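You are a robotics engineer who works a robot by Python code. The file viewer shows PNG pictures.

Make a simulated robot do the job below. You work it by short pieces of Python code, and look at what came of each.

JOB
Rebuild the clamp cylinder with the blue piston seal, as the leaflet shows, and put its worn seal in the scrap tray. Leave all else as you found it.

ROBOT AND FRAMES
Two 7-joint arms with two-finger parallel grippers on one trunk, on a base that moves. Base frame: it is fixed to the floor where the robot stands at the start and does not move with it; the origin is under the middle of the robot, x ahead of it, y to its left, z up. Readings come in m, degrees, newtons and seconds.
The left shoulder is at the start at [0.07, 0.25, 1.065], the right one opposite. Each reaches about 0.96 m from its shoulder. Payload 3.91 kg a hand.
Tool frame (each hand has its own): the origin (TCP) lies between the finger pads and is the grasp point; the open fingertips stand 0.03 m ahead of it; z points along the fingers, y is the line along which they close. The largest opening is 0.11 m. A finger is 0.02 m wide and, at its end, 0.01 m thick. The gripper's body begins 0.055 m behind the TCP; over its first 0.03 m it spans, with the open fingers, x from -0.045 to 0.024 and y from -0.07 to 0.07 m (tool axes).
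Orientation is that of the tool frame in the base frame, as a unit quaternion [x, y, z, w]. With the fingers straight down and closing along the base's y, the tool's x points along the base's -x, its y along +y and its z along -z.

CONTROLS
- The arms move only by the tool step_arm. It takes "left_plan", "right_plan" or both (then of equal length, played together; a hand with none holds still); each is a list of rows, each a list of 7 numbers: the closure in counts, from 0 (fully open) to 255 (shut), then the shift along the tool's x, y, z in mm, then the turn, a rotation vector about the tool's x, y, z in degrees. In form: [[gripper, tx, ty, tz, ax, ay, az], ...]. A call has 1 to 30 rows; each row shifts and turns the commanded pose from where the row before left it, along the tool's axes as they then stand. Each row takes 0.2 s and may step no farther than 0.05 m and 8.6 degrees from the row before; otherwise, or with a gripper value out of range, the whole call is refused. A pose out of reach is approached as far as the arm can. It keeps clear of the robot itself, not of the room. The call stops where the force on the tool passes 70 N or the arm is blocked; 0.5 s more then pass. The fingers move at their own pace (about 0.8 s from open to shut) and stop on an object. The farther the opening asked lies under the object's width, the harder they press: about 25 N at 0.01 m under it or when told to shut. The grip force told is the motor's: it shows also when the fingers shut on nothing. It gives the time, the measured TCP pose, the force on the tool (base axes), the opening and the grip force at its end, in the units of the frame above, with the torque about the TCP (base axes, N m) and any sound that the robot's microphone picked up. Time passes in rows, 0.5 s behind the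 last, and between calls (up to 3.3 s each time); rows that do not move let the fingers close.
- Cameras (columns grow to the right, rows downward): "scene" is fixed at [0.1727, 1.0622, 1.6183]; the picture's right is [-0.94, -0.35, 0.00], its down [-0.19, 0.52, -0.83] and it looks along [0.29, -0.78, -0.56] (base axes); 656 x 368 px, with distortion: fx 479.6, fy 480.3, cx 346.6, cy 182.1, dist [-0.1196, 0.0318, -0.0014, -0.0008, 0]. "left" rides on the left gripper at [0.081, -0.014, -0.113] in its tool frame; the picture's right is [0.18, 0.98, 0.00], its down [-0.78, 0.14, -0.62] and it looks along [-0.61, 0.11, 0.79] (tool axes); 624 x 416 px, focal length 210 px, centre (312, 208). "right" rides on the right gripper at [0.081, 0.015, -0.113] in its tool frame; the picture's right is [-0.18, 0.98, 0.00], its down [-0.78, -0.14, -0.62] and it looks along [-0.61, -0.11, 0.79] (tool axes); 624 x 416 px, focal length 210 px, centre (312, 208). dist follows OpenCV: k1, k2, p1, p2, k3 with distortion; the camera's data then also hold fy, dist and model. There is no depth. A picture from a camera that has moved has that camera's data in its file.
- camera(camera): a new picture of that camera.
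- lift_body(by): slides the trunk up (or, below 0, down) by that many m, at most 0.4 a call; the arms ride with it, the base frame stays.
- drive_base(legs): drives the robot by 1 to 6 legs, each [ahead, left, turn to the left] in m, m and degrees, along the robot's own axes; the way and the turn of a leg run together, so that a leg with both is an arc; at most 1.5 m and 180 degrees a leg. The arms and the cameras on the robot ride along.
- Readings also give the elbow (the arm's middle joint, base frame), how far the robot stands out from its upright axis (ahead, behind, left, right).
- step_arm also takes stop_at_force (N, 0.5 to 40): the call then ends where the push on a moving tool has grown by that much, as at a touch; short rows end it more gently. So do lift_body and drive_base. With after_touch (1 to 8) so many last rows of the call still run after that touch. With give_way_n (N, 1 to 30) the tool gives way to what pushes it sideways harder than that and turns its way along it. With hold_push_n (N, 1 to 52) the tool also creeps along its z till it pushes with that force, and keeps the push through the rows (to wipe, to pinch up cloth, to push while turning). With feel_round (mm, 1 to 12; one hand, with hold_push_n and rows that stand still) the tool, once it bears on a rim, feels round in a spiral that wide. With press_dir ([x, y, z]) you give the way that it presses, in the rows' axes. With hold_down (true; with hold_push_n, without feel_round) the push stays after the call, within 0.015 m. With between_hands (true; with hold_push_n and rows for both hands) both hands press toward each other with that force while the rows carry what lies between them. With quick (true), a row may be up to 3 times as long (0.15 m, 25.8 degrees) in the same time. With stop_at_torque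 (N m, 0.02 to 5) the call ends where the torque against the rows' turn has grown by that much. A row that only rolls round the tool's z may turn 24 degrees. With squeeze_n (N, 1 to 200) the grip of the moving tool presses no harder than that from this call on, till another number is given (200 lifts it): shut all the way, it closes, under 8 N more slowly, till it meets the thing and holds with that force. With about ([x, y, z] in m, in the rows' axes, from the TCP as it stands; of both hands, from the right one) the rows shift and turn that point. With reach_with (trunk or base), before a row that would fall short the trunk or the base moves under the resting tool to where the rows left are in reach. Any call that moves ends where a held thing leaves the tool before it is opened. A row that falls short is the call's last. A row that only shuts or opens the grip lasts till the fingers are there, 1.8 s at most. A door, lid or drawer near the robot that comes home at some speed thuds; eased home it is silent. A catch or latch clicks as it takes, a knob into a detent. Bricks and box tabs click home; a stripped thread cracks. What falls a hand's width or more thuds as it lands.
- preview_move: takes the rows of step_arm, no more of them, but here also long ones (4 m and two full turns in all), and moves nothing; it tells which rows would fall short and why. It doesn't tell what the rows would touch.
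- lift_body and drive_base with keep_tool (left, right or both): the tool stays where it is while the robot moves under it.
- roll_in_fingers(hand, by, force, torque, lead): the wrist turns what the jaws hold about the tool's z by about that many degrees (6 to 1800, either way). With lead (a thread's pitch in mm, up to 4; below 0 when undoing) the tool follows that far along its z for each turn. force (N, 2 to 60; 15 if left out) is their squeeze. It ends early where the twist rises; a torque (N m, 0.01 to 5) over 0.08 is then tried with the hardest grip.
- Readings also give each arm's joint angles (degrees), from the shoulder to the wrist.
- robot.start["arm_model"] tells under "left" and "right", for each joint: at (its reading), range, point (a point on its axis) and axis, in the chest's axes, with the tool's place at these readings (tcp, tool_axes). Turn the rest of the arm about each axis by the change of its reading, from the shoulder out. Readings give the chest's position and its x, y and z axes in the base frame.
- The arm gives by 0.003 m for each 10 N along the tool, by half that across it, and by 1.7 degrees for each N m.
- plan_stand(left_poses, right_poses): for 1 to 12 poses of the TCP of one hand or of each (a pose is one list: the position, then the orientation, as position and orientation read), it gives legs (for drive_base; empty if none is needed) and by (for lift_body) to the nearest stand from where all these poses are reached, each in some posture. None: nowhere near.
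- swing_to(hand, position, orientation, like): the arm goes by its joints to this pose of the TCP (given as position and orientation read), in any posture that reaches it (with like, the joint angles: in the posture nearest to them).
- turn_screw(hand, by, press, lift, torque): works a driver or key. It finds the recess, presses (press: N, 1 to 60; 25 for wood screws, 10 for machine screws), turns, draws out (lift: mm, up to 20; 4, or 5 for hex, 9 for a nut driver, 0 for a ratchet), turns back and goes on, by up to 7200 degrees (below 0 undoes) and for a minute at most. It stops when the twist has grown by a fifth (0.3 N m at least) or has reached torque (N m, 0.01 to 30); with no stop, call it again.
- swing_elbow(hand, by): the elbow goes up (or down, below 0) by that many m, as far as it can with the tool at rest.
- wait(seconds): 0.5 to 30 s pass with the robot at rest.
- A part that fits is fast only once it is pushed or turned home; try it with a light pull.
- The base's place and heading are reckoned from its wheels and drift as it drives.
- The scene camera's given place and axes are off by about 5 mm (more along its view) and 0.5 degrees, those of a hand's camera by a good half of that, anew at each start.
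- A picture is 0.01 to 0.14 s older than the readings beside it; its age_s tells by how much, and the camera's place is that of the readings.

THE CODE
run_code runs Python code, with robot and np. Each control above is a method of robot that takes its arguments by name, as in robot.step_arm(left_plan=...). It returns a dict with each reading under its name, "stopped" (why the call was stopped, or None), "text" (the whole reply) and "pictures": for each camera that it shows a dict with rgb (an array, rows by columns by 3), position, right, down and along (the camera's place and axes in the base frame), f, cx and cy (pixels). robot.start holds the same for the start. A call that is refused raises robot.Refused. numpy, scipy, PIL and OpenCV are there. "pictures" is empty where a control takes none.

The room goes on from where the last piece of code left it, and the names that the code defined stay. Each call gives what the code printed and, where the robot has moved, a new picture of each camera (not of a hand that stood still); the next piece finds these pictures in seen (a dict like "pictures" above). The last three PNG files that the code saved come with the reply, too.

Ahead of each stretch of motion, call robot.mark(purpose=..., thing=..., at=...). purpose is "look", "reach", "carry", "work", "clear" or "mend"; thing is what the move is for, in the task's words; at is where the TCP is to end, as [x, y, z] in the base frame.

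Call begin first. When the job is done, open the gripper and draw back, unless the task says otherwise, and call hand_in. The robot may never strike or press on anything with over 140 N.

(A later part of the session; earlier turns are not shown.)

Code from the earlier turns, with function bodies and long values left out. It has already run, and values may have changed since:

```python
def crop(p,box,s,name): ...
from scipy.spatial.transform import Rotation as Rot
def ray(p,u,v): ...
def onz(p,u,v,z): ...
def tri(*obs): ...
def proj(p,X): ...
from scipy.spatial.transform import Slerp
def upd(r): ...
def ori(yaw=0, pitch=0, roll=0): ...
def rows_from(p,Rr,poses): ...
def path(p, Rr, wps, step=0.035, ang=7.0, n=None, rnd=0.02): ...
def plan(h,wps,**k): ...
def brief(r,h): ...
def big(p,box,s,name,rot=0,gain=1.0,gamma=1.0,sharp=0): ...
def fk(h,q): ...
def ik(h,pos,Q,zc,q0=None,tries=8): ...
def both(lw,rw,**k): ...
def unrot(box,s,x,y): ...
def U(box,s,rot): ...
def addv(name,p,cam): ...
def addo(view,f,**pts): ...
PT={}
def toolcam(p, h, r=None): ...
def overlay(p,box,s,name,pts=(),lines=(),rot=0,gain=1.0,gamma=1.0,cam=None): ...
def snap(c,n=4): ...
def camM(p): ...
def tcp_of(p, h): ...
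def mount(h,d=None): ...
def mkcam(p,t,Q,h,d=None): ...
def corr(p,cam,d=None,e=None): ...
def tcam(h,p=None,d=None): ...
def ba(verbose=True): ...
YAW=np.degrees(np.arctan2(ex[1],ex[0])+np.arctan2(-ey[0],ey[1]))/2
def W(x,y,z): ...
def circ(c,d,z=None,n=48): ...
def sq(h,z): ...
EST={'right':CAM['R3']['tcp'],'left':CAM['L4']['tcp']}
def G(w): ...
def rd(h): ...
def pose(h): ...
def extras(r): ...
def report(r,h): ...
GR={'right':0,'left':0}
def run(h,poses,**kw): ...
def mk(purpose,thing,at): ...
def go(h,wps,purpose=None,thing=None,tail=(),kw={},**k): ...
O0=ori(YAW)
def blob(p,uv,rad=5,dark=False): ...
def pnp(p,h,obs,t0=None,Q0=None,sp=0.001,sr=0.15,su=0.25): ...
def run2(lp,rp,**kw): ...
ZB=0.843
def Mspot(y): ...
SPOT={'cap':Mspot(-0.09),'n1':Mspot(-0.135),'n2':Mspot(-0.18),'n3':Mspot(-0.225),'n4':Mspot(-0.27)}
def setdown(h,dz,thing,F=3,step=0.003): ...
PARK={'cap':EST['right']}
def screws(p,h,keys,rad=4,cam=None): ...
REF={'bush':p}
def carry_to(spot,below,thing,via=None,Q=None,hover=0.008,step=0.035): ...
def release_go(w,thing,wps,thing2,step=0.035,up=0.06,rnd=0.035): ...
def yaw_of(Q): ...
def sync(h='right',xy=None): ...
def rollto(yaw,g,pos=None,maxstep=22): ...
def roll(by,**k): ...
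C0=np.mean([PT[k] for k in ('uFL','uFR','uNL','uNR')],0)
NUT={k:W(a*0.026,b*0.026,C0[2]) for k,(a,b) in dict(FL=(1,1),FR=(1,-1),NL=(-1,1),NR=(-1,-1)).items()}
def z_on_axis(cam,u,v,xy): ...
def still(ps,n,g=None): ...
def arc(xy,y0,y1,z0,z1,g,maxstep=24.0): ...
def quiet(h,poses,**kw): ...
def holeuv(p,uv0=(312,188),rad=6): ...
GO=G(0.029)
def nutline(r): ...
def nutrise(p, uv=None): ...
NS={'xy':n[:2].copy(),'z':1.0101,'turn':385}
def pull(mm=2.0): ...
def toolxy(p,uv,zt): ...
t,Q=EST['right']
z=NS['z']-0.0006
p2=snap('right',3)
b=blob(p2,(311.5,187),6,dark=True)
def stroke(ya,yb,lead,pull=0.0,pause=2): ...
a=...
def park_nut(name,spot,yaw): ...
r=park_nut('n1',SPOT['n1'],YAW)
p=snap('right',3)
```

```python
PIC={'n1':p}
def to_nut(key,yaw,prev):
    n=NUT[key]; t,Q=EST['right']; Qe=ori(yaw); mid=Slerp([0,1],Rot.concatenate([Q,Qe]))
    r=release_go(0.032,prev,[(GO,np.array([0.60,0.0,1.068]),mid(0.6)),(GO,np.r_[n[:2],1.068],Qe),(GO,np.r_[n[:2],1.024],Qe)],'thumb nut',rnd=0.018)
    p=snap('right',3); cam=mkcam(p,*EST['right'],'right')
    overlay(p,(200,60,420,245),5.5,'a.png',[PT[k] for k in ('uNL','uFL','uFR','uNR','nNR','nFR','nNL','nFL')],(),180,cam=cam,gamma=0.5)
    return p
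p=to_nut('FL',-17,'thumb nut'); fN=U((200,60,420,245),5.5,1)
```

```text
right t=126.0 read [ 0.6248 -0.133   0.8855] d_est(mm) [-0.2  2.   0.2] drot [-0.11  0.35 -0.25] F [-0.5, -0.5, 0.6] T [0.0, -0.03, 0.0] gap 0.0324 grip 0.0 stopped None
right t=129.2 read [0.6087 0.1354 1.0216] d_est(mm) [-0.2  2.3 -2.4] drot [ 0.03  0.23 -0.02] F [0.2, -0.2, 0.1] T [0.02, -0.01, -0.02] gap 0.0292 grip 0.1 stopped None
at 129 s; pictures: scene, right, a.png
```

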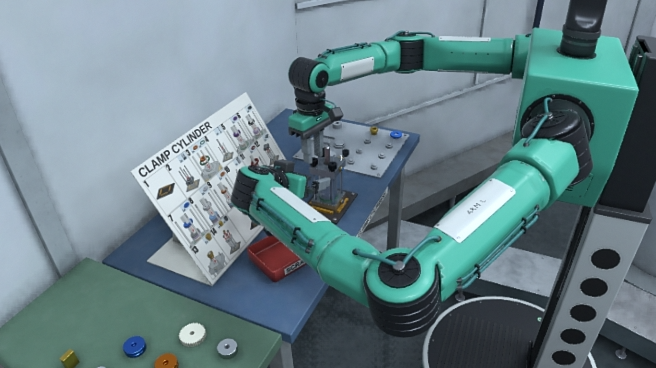

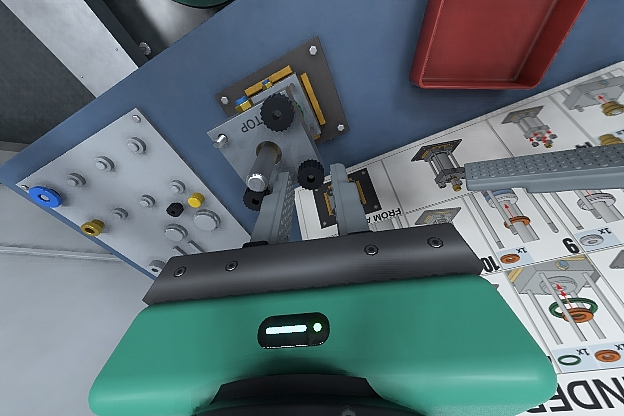

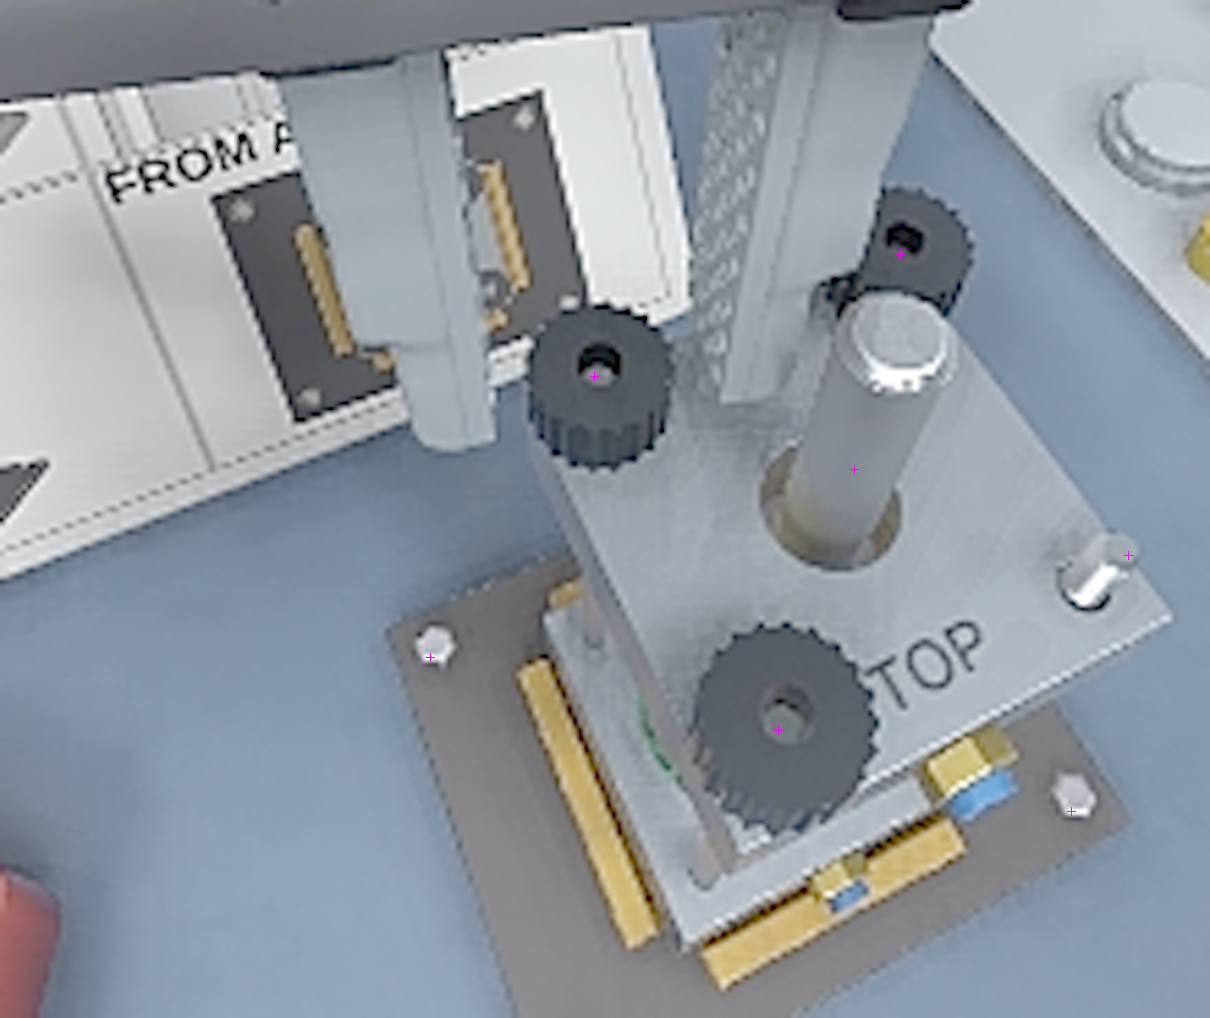

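```python
obs=[('uFL',fN(599,363)),('uFR',fN(904,239)),('uNL',fN(786,712)),('nFL',fN(434,646)),('nNR',fN(1074,795))]
EST['right']=pnp(p,'right',obs,*tcp_of(p,'right')); print(EST['right'][0]); EST['right']=(EST['right'][0],ori(-17))
def open_offset(zt=0.0195):
    p=snap('right',2); b=blob(p,(311.3,188),6,dark=True); X=toolxy(p,b,zt); return X,b
def undo_nut(key,ya,yb,nfirst=10):
    n=NUT[key]; NS.update(xy=n[:2].copy(),z=1.0088,turn=0)
    go('right',[(GO,np.r_[NS['xy'],NS['z']],ori(ya))],'reach','thumb nut',step=0.008)
    X,b=open_offset(); print('offset',X,b)
    d=EST['right'][1].apply([0,X[1]+0.0003,0]); NS['xy']+=d[:2]
    mk('work','thumb nut',np.r_[NS['xy'],NS['z']])
    r=quiet('right',still([(255,np.r_[NS['xy'],NS['z']],ori(ya)),(255,np.r_[NS['xy'],NS['z']],ori(ya+4))],2)); nutline(r)
    xy=NS['xy']; z=NS['z']
    r=quiet('right',still(arc(xy,ya+4,yb,z,z+0.00027,255),2)); nutline(r); NS['z']+=0.00027; NS['turn']=yb-ya
    r=quiet('right',[(GO,*EST['right'])])
    X,b=open_offset(); print('offset',X,b)
    d=EST['right'][1].apply([0,X[1]+0.0003,0]); NS['xy']+=d[:2]
    for i in range(1,15):
        test=i+1>=nfirst
        r=stroke(ya,yb,0.0008,pull=0.002 if test else 0,pause=1)
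        p=snap('right',1); print('   ',NS['turn'],np.round(blob(p,(311.3,188),6,dark=True),2))
        if r['stopped']: return False
        if test and r['right_mean force'][2]>-1.3: return True
    return False
ok=undo_nut('FL',-17,103); print(ok)
p=snap('right',3); big(p,(215,120,405,245),6,'a.png',180,gamma=0.5)
```

```text
pnp d(mm) [-0.39 -1.02  0.68] drot [ 0.14  0.04 -0.18] sd [0.17 0.19 0.4 ] res [-0.1  0.2 -0.1 -0.1  0.1 -0.   0.1  0.   0.  -0.1]
[0.608  0.1344 1.0229]
right t=130.2 read [0.6089 0.1319 1.0096] d_est(mm) [ 0.  -1.2  0.8] drot [ 0.03  0.23 -0.02] F [-0.2, 0.0, -0.4] T [0.0, 0.02, -0.01] gap 0.0292 grip 0.1 stopped None
offset [0.0003 0.0005 0.0195] (np.float64(312.0751451968435), np.float64(186.46035321175341))
t 131.3 d [ 0.2  0.1 -0.5] yaw -12.9 Fm [-1.45, -2.02, 0.41] T [0.04, -0.04, -0.04] gap 0.0192 None
t 132.9 d [-0.2  2.   1.8] yaw 103.1 Fm [-1.84, 1.59, 0.39] T [0.01, -0.06, -0.02] gap 0.0192 None
offset [-0.001   0.0006  0.0195] (np.float64(312.5077253237036), np.float64(187.9601573777086))
t 137.3 d [ 0.6 -0.8 -1.3] yaw 102.9 Fm None T [-0.13, -0.12, 0.0] gap 0.0197 None
    240 [311.23 187.94]
t 141.1 d [ 0.6 -0.4 -1.2] yaw 103.1 Fm None T [-0.03, -0.06, 0.02] gap 0.0199 None
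    360 [311.2  187.52]
t 145.0 d [ 0.3 -0.8 -1. ] yaw 102.9 Fm None T [0.01, -0.04, 0.02] gap 0.0194 None
    480 [311.21 187.83]
t 148.7 d [0.2 0.6 0.2] yaw 102.9 Fm None T [0.0, 0.11, 0.02] gap 0.0194 None
    600 [311.09 186.37]
t 152.7 d [0.2 0.2 0.4] yaw 103.1 Fm None T [-0.02, 0.02, 0.02] gap 0.02 None
    720 [311.   186.56]
t 156.5 d [1.1 0.4 1.9] yaw 102.9 Fm None T [-0.01, -0.03, 0.0] gap 0.0195 None
    840 [311.06 186.42]
t 160.3 d [1.3 0.2 2.2] yaw 103.1 Fm None T [-0.02, -0.08, -0.04] gap 0.0194 None
    960 [311.12 186.64]
t 164.2 d [ 0.4 -0.4  0.9] yaw 103.1 Fm None T [0.0, -0.06, -0.02] gap 0.0199 None
    1080 [311.25 187.15]
t 168.4 d [-1.  -0.4  0.4] yaw 102.9 Fm [-0.03, -2.32, -3.52] T [-0.09, 0.0, -0.02] gap 0.0195 None
    1200 [311.24 187.06]
t 172.4 d [-1.  -0.1  0.5] yaw 102.8 Fm [1.25, -1.95, -2.78] T [-0.13, -0.13, 0.04] gap 0.0194 None
    1320 [311.15 186.66]
t 176.4 d [-0.2  0.8  0.9] yaw 102.9 Fm [0.82, -1.67, -4.64] T [0.0, -0.08, 0.0] gap 0.02 None
    1440 [311.18 185.96]
t 180.4 d [-0.6  0.2  3.6] yaw 102.9 Fm [0.45, -1.45, -0.68] T [-0.05, -0.02, 0.0] gap 0.0196 None
    1560 [311.17 185.94]
True
at 180 s; pictures: scene, right, a.png
```

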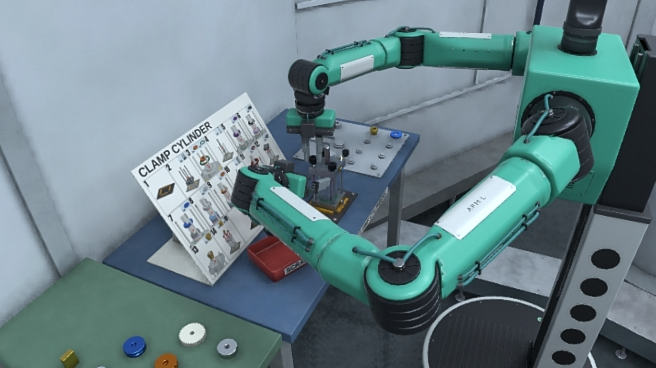

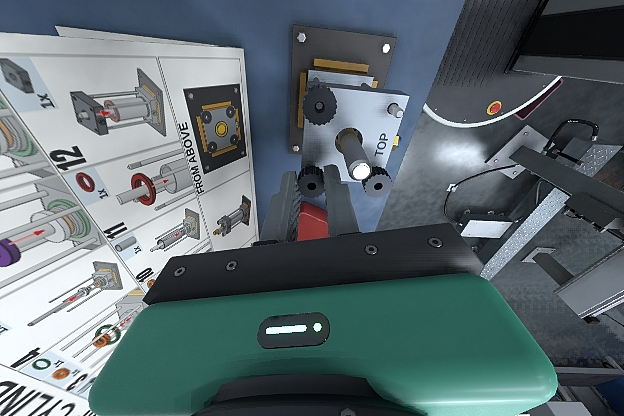

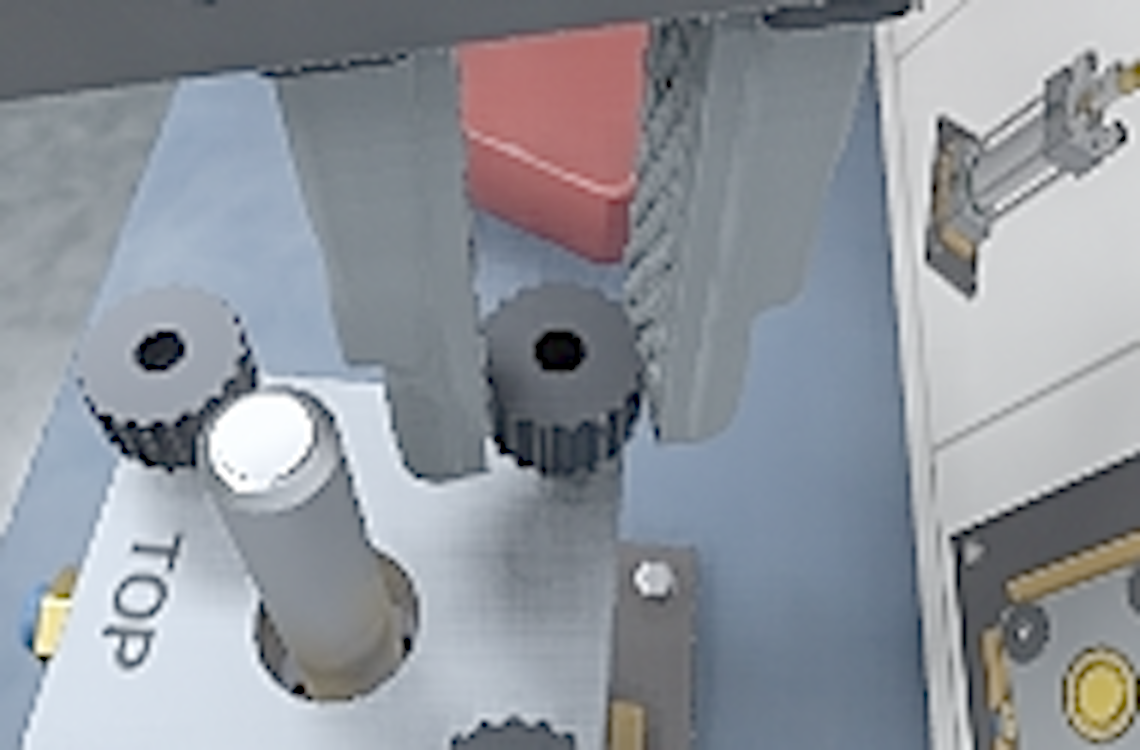

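```python
SPOT['n2']=np.array([0.634,-0.232,ZB]);SPOT['n3']=np.array([0.628,-0.285,ZB]);SPOT['n4']=np.array([0.677,-0.272,ZB])
r=park_nut('n2',SPOT['n2'],72)
PIC['n2']=snap('right',3); big(PIC['n2'],(215,100,405,240),5,'b.png',180,gamma=0.7)
if r['stopped'] and abs(EST['right'][0][2]-0.885)<0.003:
    p=to_nut('FR',72,'thumb nut')
```

```text
right t=181.8 read [0.6087 0.1342 1.0377] d_est(mm) [0.4 0.5 3.4] drot [-0.04  0.32 -0.09] F [-0.6, -0.1, -0.2] T [-0.04, 0.02, 0.01] gap 0.0196 grip 24.9 stopped None
right t=185.9 read [ 0.6324 -0.2308  0.8959] d_est(mm) [-1.6  1.2  3.9] drot [0.12 0.23 0.18] F [0.2, -0.5, -1.2] T [-0.01, -0.02, -0.01] gap 0.0196 grip 24.9 stopped None
right t=187.9 read [ 0.6328 -0.2317  0.885 ] d_est(mm) [-1.2  0.3  8. ] drot [0.12 0.23 0.18] F [0.2, -0.9, -0.2] T [0.01, 0.02, -0.01] gap 0.0196 grip 24.8 stopped stopped in row 7 (right hand): the force on the tool changed by as much as was asked; the commanded pose now lies on the row's line, as far along as the tool got
  >> ["stopped in row 7 (right hand): the force on the tool changed by as much as was asked; the commanded pose now lies on the row's line, as far along as the tool got"]
right t=188.4 read [ 0.6325 -0.2313  0.8865] d_est(mm) [-1.5  0.7  1.5] drot [0.05 0.32 0.18] F [0.2, -0.5, -0.7] T [0.01, -0.02, 0.02] gap 0.0316 grip 0.1 stopped None
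right t=192.3 read [0.6065 0.0819 1.0235] d_est(mm) [ 0.4  0.7 -0.5] drot [-0.03 -0.16 -0.14] F [0.4, -0.4, -0.2] T [-0.01, 0.03, -0.01] gap 0.0286 grip 0.0 stopped None
at 192 s; pictures: scene, right, b.png, a.png
```

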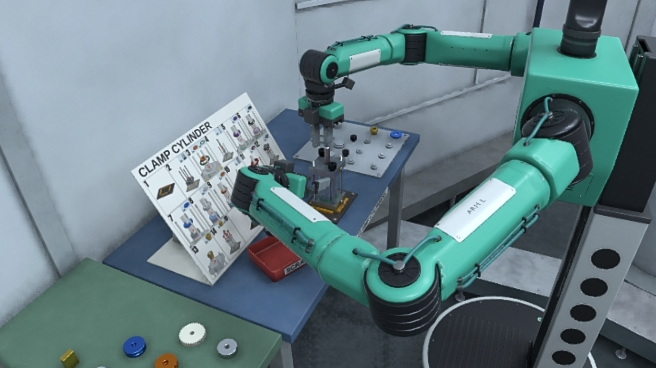

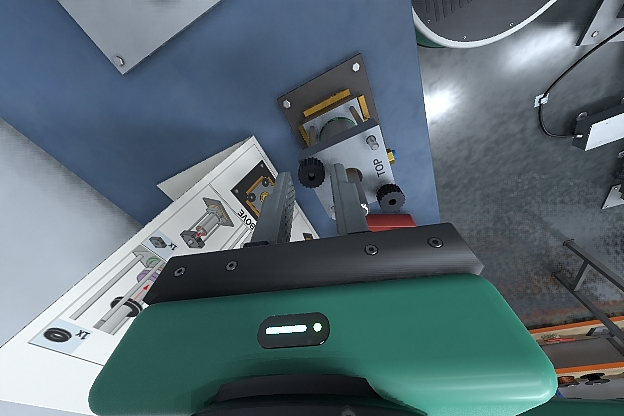

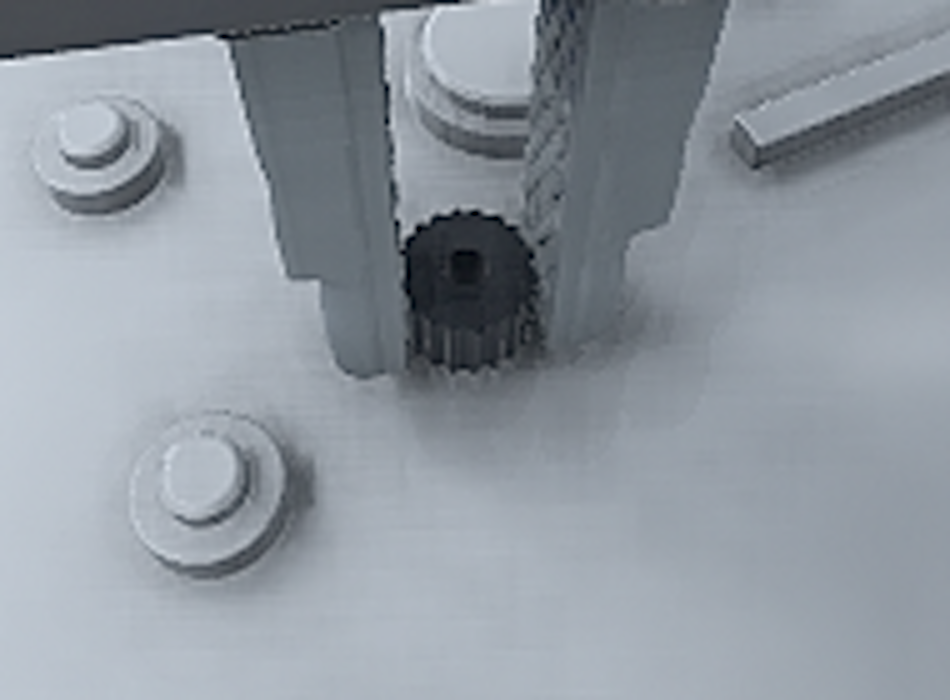

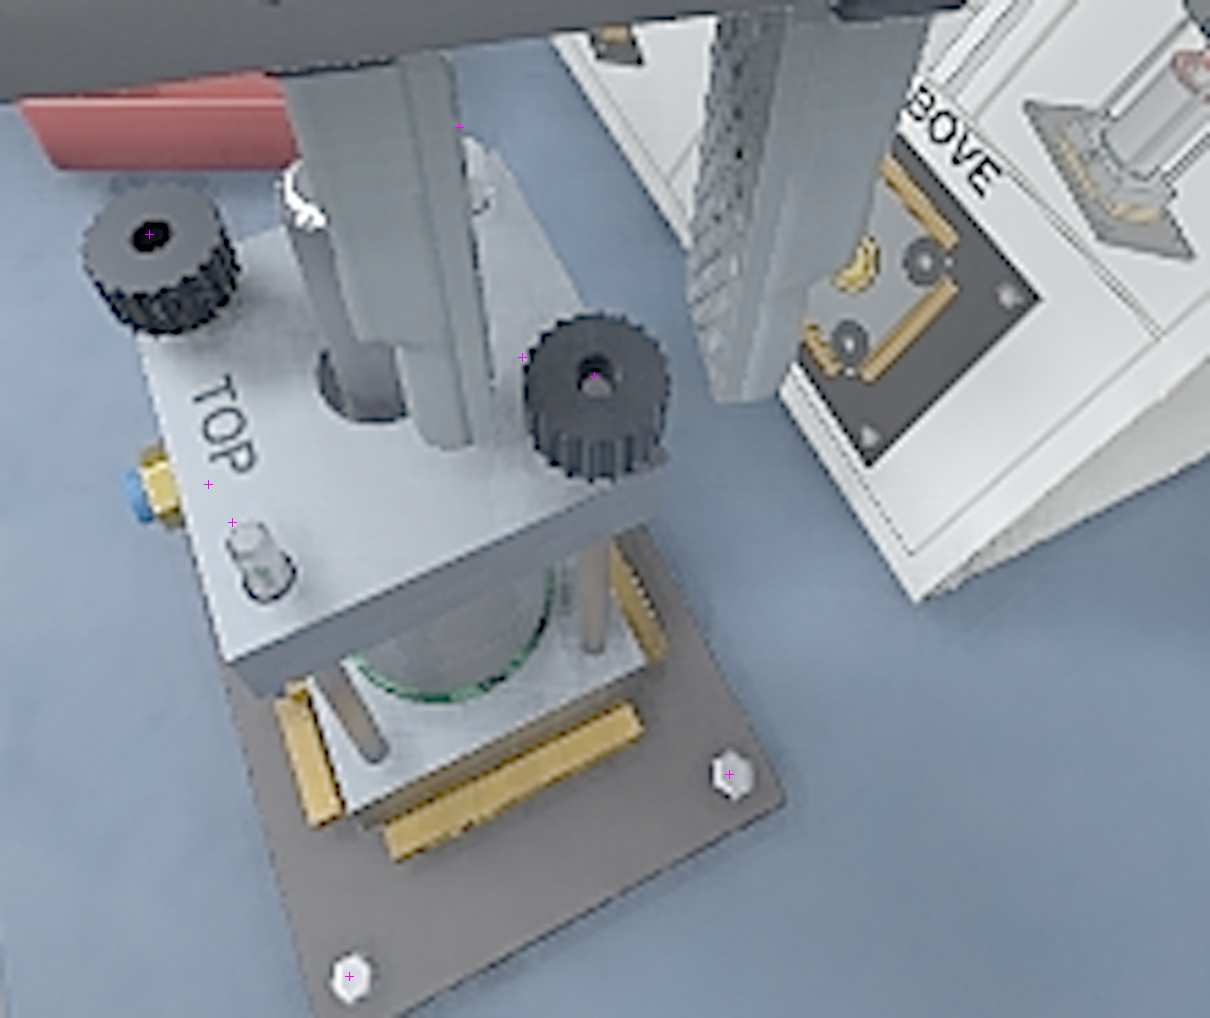

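```python
def undo_nut(key,ya,yb,nfirst=13):
    n=NUT[key]; NS.update(xy=n[:2].copy(),z=1.0085,turn=0)
    go('right',[(GO,np.r_[NS['xy'],NS['z']],ori(ya))],'reach','thumb nut',step=0.008)
    X,b=open_offset(); print('offset',X,b)
    d=EST['right'][1].apply([0,X[1]+0.0003,0]); NS['xy']+=d[:2]
    mk('work','thumb nut',np.r_[NS['xy'],NS['z']])
    xy=NS['xy']; z=NS['z']
    r=quiet('right',still([(255,np.r_[xy,z],ori(ya))]+arc(xy,ya,yb,z,z+0.00027,255),1)+[(GO,np.r_[xy,z+0.00027],ori(yb))]); nutline(r); NS['z']+=0.00027; NS['turn']=yb-ya
    X,b=open_offset(); print('offset',X,b)
    d=EST['right'][1].apply([0,X[1]+0.0003,0]); NS['xy']+=d[:2]
    for i in range(1,16):
        test=i+1>=nfirst
        r=stroke(ya,yb,0.0008,pull=0.002 if test else 0,pause=1)
        if r['stopped']: return False
        if test and r['right_mean force'][2]>-1.3: return True
    return False
n=NUT['FR']
print(robot.preview_move(right_plan=rows_from(*EST['right'],arc(n,72,192,1.0085,1.0085,GO)))['text'])
ok=undo_nut('FR',72,192); print(ok)
p=snap('right',3); big(p,(215,120,405,245),6,'a.png',180,gamma=0.5)
```

```text
every row is in reach
right t=193.4 read [0.6059 0.0819 1.0074] d_est(mm) [-0.2  0.7 -1.1] drot [-0.09 -0.07 -0.14] F [0.8, -0.2, -0.3] T [-0.01, 0.0, 0.02] gap 0.0286 grip 0.0 stopped None
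offset [-0.0013 -0.0003  0.0195] (np.float64(311.36499510473186), np.float64(188.39458026091552))
t 195.8 d [-0.3  0.2 -1.4] yaw -167.8 Fm [-0.27, 0.41, 0.06] T [0.02, 0.04, 0.0] gap 0.0291 None
offset [-0.0008 -0.0006  0.0195] (np.float64(310.8264516268628), np.float64(187.96234647349215))
t 199.2 d [ 0.1  0.3 -1.1] yaw -167.8 Fm None T [-0.03, 0.0, -0.02] gap 0.02 None
t 203.0 d [0.2 0.  0.8] yaw -167.8 Fm None T [0.02, -0.01, 0.0] gap 0.0199 None
t 207.1 d [ 0.3 -0.1  0.9] yaw -167.8 Fm None T [0.06, 0.06, -0.05] gap 0.0194 None
t 210.9 d [-0.5  1.4 -0.8] yaw -168.2 Fm None T [0.0, -0.01, -0.03] gap 0.0199 None
t 214.8 d [-0.7  1.2 -0.9] yaw -167.7 Fm None T [0.03, 0.0, -0.05] gap 0.0198 None
t 218.5 d [-0.   0.7  1.8] yaw -168.1 Fm None T [0.04, -0.03, -0.01] gap 0.0193 None
t 222.4 d [-0.1  0.4  1.6] yaw -168.0 Fm None T [0.0, -0.02, -0.03] gap 0.0199 None
t 226.1 d [-0.   0.6  1.8] yaw -168.2 Fm None T [-0.01, -0.04, -0.03] gap 0.0196 None
t 230.0 d [0.1 0.5 1. ] yaw -168.2 Fm None T [0.11, -0.03, -0.05] gap 0.0191 None
t 233.8 d [0.5 0.7 0.5] yaw -168.1 Fm None T [0.03, 0.0, -0.04] gap 0.0201 None
t 237.6 d [0.6 0.7 0.4] yaw -167.9 Fm None T [0.04, 0.02, -0.02] gap 0.0198 None
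t 241.8 d [ 0.7 -0.5  2.3] yaw -168.2 Fm [-1.33, -0.64, -0.61] T [0.0, 0.02, -0.02] gap 0.0193 None
True
at 242 s; pictures: scene, right, a.png
```

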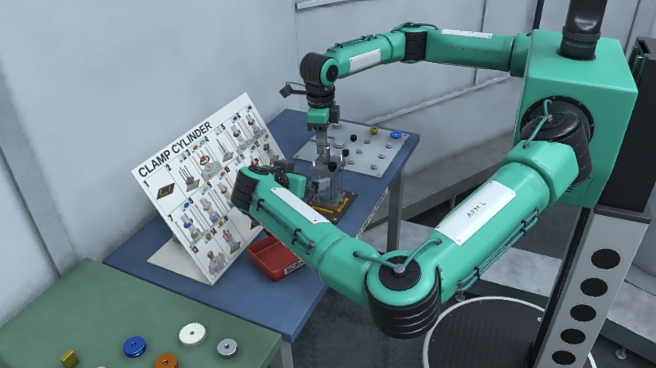

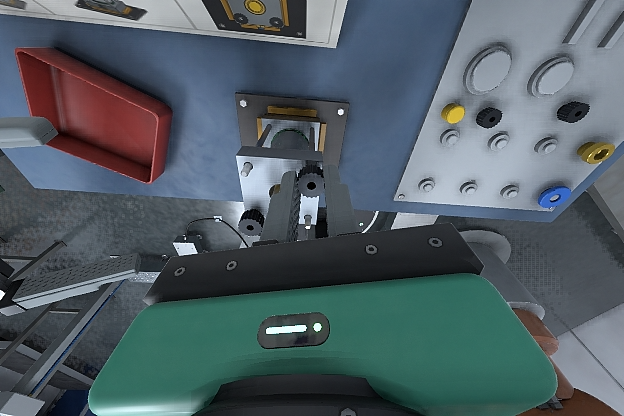

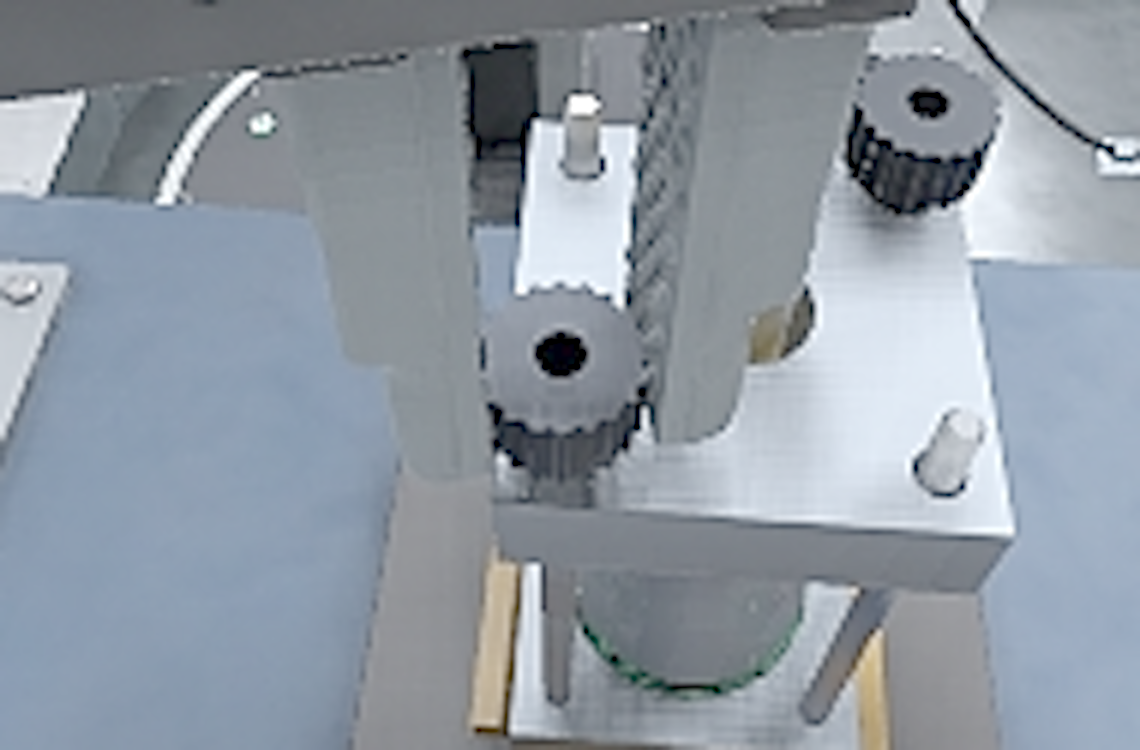

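```python
SPOT['n3']=np.array([0.635,-0.285,ZB]);SPOT['n4']=np.array([0.683,-0.266,ZB])
r=park_nut('n3',SPOT['n3'],110)
PIC['n3']=snap('right',3); big(PIC['n3'],(215,100,405,240),5,'b.png',180,gamma=0.7)
if r['stopped'] and abs(EST['right'][0][2]-0.885)<0.003:
    p=to_nut('NL',72,'thumb nut')
```

```text
right t=243.2 read [0.6067 0.0818 1.0357] d_est(mm) [0.7 0.3 1.7] drot [-0.11 -0.01 -0.18] F [0.0, 0.1, 0.3] T [0.0, 0.02, 0.03] gap 0.0193 grip 24.9 stopped None
right t=247.6 read [ 0.6347 -0.2841  0.8933] d_est(mm) [-0.3  0.9  1.3] drot [-0.06  0.32  0.2 ] F [-0.1, -0.9, -0.1] T [0.01, -0.02, 0.0] gap 0.0193 grip 24.9 stopped None
right t=249.5 read [ 0.6352 -0.2835  0.8836] d_est(mm) [0.2 1.5 6.6] drot [-0.06  0.32  0.2 ] F [-0.4, 0.0, -0.1] T [-0.02, 0.01, 0.0] gap 0.0193 grip 25.2 stopped stopped in row 7 (right hand): the force on the tool changed by as much as was asked; the commanded pose now lies on the row's line, as far along as the tool got
  >> ["stopped in row 7 (right hand): the force on the tool changed by as much as was asked; the commanded pose now lies on the row's line, as far along as the tool got"]
right t=250.1 read [ 0.635  -0.2839  0.8838] d_est(mm) [0.  1.1 0.2] drot [-0.  -0.   0.2] F [0.1, -0.5, -0.2] T [0.0, 0.03, -0.02] gap 0.0322 grip 0.1 stopped None
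right t=254.7 read [0.557  0.1374 1.0236] d_est(mm) [ 0.   1.5 -0.4] drot [0.12 0.23 0.18] F [0.7, 0.0, 0.2] T [-0.01, 0.01, -0.01] gap 0.0292 grip 0.1 stopped None
at 255 s; pictures: scene, right, b.png, a.png
```

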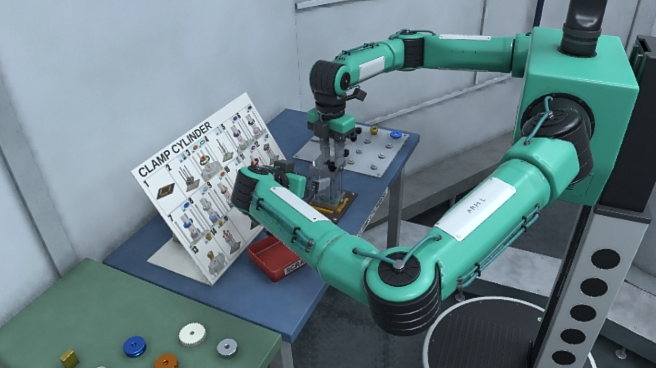

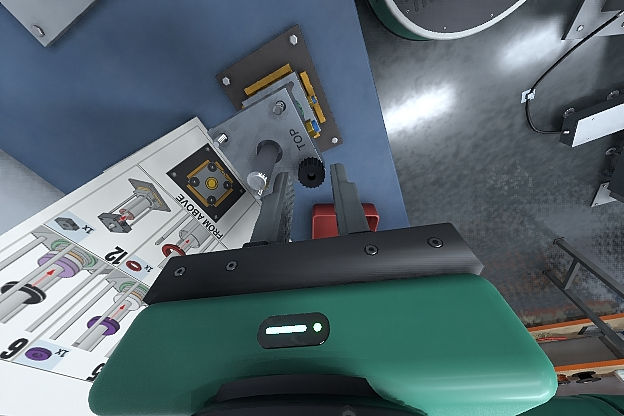

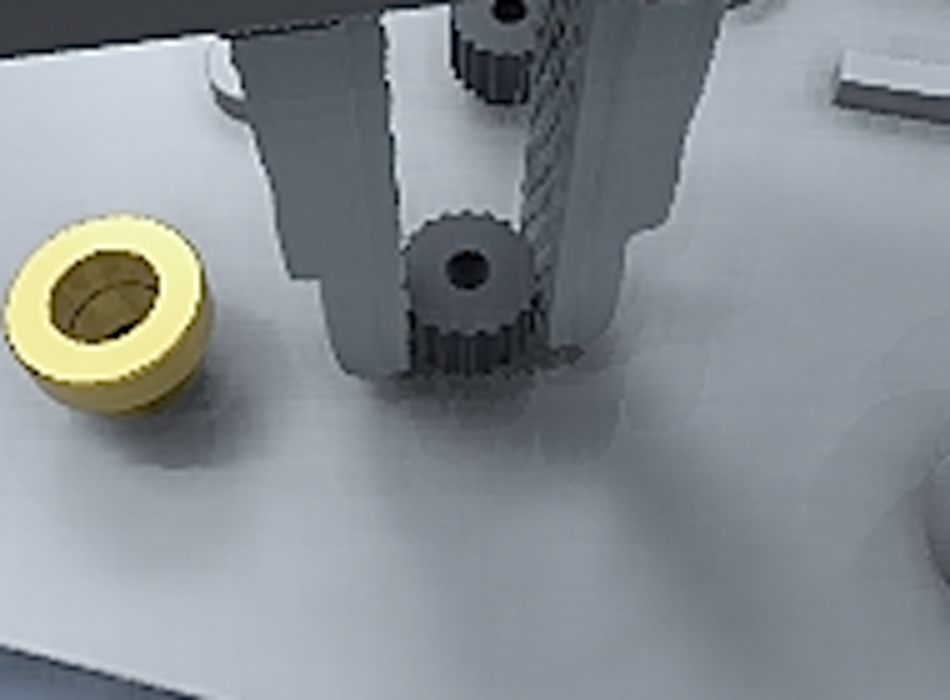

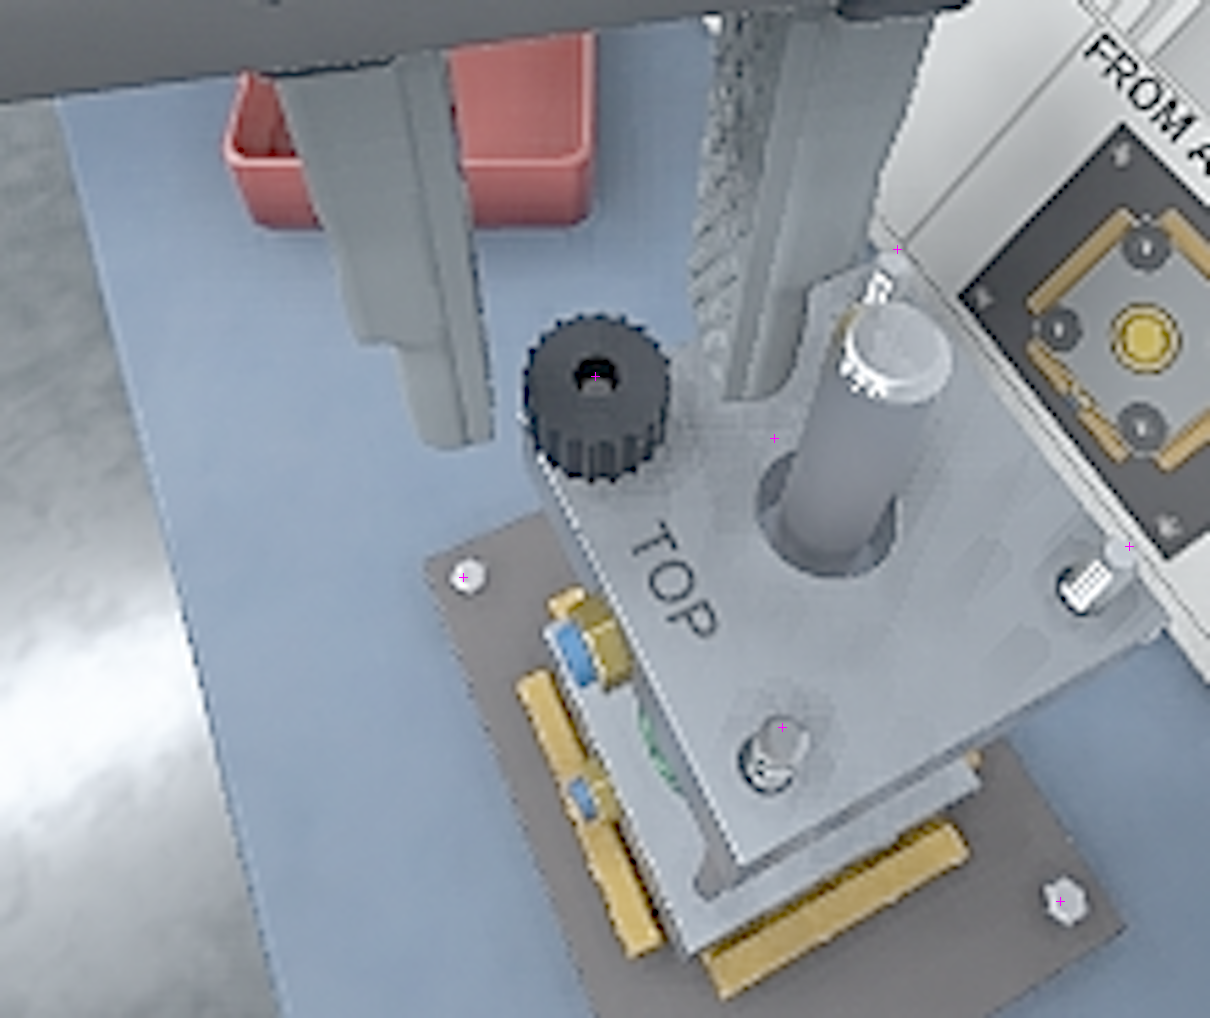

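```python
PIC['NLhover']=p
ok=undo_nut('NL',72,192); print(ok)
p=snap('right',3); big(p,(215,80,405,245),6,'a.png',180,gamma=0.6)
```

```text
right t=255.8 read [0.5568 0.1374 1.0084] d_est(mm) [-0.2  1.5 -0.1] drot [0.12 0.23 0.18] F [-0.6, 0.0, 0.2] T [0.01, -0.01, -0.01] gap 0.0292 grip 0.0 stopped None
offset [ 0.0001 -0.0002  0.0195] (np.float64(311.2020280360696), np.float64(186.83156117170816))
t 258.0 d [-0.   1.6 -0.4] yaw -167.9 Fm [-0.89, 0.31, 0.34] T [0.0, -0.01, 0.02] gap 0.0289 None
offset [-0.0005  0.0001  0.0195] (np.float64(311.73898629717155), np.float64(187.43631426861512))
t 261.4 d [-0.1  0.9  0.4] yaw -167.8 Fm None T [0.03, -0.06, 0.0] gap 0.0196 None
t 265.4 d [-0.   1.1  0.4] yaw -167.7 Fm None T [0.09, 0.0, 0.01] gap 0.0192 None
t 269.4 d [-0.3  1.   0.2] yaw -168.1 Fm None T [0.05, -0.01, 0.0] gap 0.0198 None
t 273.8 d [-0.3  1.2  0.5] yaw -167.9 Fm None T [-0.02, -0.01, -0.03] gap 0.0197 None
t 277.8 d [-0.4  1.5  0.6] yaw -167.9 Fm None T [0.06, -0.01, -0.03] gap 0.0191 None
t 281.6 d [1.6 1.5 1.2] yaw -167.8 Fm None T [0.01, -0.05, 0.0] gap 0.02 None
t 285.5 d [-0.4  0.9  1.4] yaw -167.9 Fm None T [0.03, -0.02, 0.04] gap 0.0198 None
t 289.5 d [0.4 0.1 1.4] yaw -167.7 Fm None T [0.02, -0.03, -0.03] gap 0.0194 None
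t 293.4 d [1.1 1.3 1.5] yaw -167.8 Fm None T [0.05, -0.01, 0.06] gap 0.0201 None
t 297.3 d [1.1 1.7 1.7] yaw -168.1 Fm None T [0.04, 0.01, 0.0] gap 0.0198 None
t 301.2 d [-0.1  1.5  2.9] yaw -167.9 Fm None T [0.03, -0.01, 0.03] gap 0.0196 None
t 305.4 d [-1.1  0.2  2.2] yaw -168.0 Fm [1.5, 0.36, -0.41] T [0.02, -0.11, 0.01] gap 0.0197 None
True
at 305 s; pictures: scene, right, a.png
```

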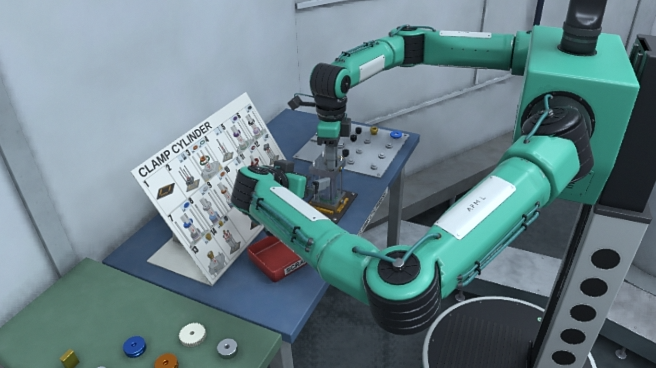

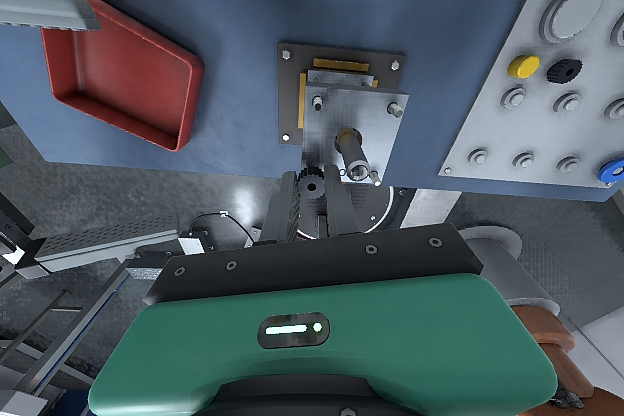

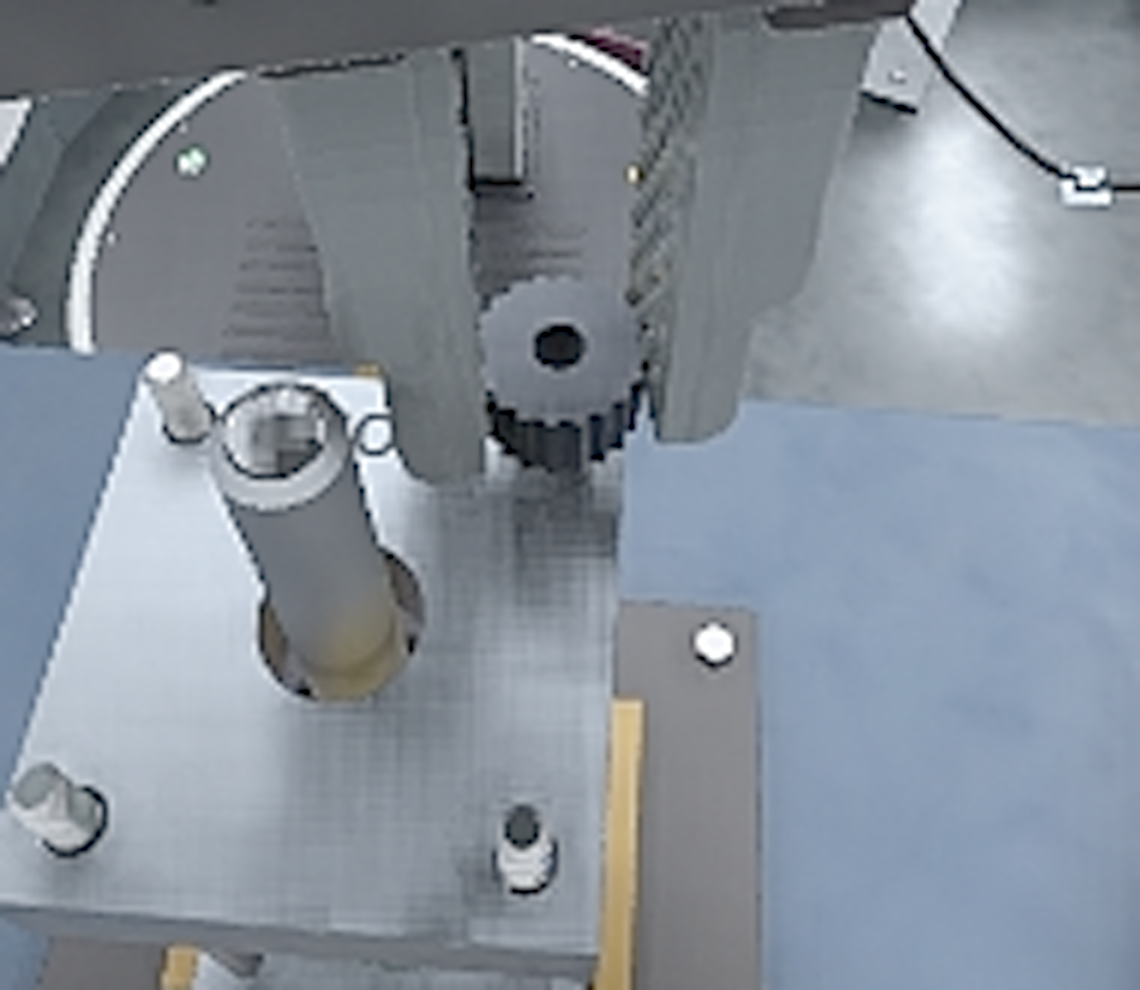

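```python
PIC['NLoff']=p
def park_nut(name,spot,yaw):
    t,Q=EST['right']; Qe=ori(yaw)
    r=go('right',[(255,t+[0,0,0.02],Q)],'carry','thumb nut',step=0.008,kw=dict(stop_at_force=6))
    if r['stopped']: return r
    t,Q=EST['right']; mid=Slerp([0,1],Rot.concatenate([Q,Qe]))
    wps=[(255,np.r_[t[:2],1.078],mid(0.08)),(255,np.array([0.60,0.0,1.07]),mid(0.45)),(255,spot+[0,0.01,0.11],Qe),(255,spot+[0,0,0.075],Qe),(255,spot+[0,0,0.049],Qe)]
    mk('carry','thumb nut',spot+[0,0,0.041]); go('right',wps,step=0.035,rnd=0.035,ang=7.5)
    r=setdown('right',0.015,'thumb nut',F=3); PARK[name]=EST['right']; return r
r=park_nut('n4',SPOT['n4'],87)
PIC['n4']=snap('right',3); big(PIC['n4'],(185,80,455,240),4.5,'b.png',180,gamma=0.7)
if r['stopped'] and abs(EST['right'][0][2]-0.885)<0.003:
    r=release_go(0.032,'thumb nut',[(G(0.086),np.array([0.60,0.0,1.068]),ori(15)),(G(0.086),W(0,0,1.068),O0),(G(0.086),W(0,0,1.01),O0)],'head cap',rnd=0.03)
    p=snap('right',4); cam=mkcam(p,*EST['right'],'right')
    ln=[sq(0.035,0.970),circ(C0,0.012,1.018)]+[circ(n,0.005,0.985) for n in NUT.values()]
    overlay(p,(220,60,400,245),6.5,'a.png',[PT[k] for k in ('nNR','nFR','nNL','nFL')],ln,180,cam=cam,gamma=0.8)
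```

```text
right t=306.7 read [0.5577 0.1358 1.0378] d_est(mm) [0.8 0.3 3.8] drot [ 0.09  0.24 -0.18] F [-0.4, -0.6, -0.1] T [0.0, 0.01, 0.02] gap 0.0197 grip 25.4 stopped None
right t=311.3 read [ 0.6828 -0.2643  0.8958] d_est(mm) [-0.2  1.7  3.8] drot [-0.48  0.17  0.  ] F [-0.5, 0.2, -0.5] T [0.0, 0.01, -0.01] gap 0.0197 grip 24.8 stopped None
right t=313.2 read [ 0.6824 -0.2655  0.8839] d_est(mm) [-0.6  0.5  6.9] drot [-0.48  0.17  0.  ] F [-0.7, 0.0, -0.1] T [-0.01, 0.01, 0.02] gap 0.0197 grip 25.2 stopped stopped in row 7 (right hand): the force on the tool changed by as much as was asked; the commanded pose now lies on the row's line, as far along as the tool got
  >> ["stopped in row 7 (right hand): the force on the tool changed by as much as was asked; the commanded pose now lies on the row's line, as far along as the tool got"]
right t=313.9 read [ 0.6824 -0.2654  0.884 ] d_est(mm) [-0.6  0.6  0.1] drot [-0.48  0.17  0.  ] F [0.0, 0.9, -0.3] T [-0.05, 0.0, -0.01] gap 0.0319 grip 0.0 stopped None
right t=317.9 read [0.5816 0.1103 1.0102] d_est(mm) [0.1 1.8 0.2] drot [-0.11  0.12  0.09] F [0.8, 0.1, -0.2] T [0.02, 0.0, 0.03] gap 0.0861 grip 0.1 stopped None
at 318 s; pictures: scene, right, b.png, a.png
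```

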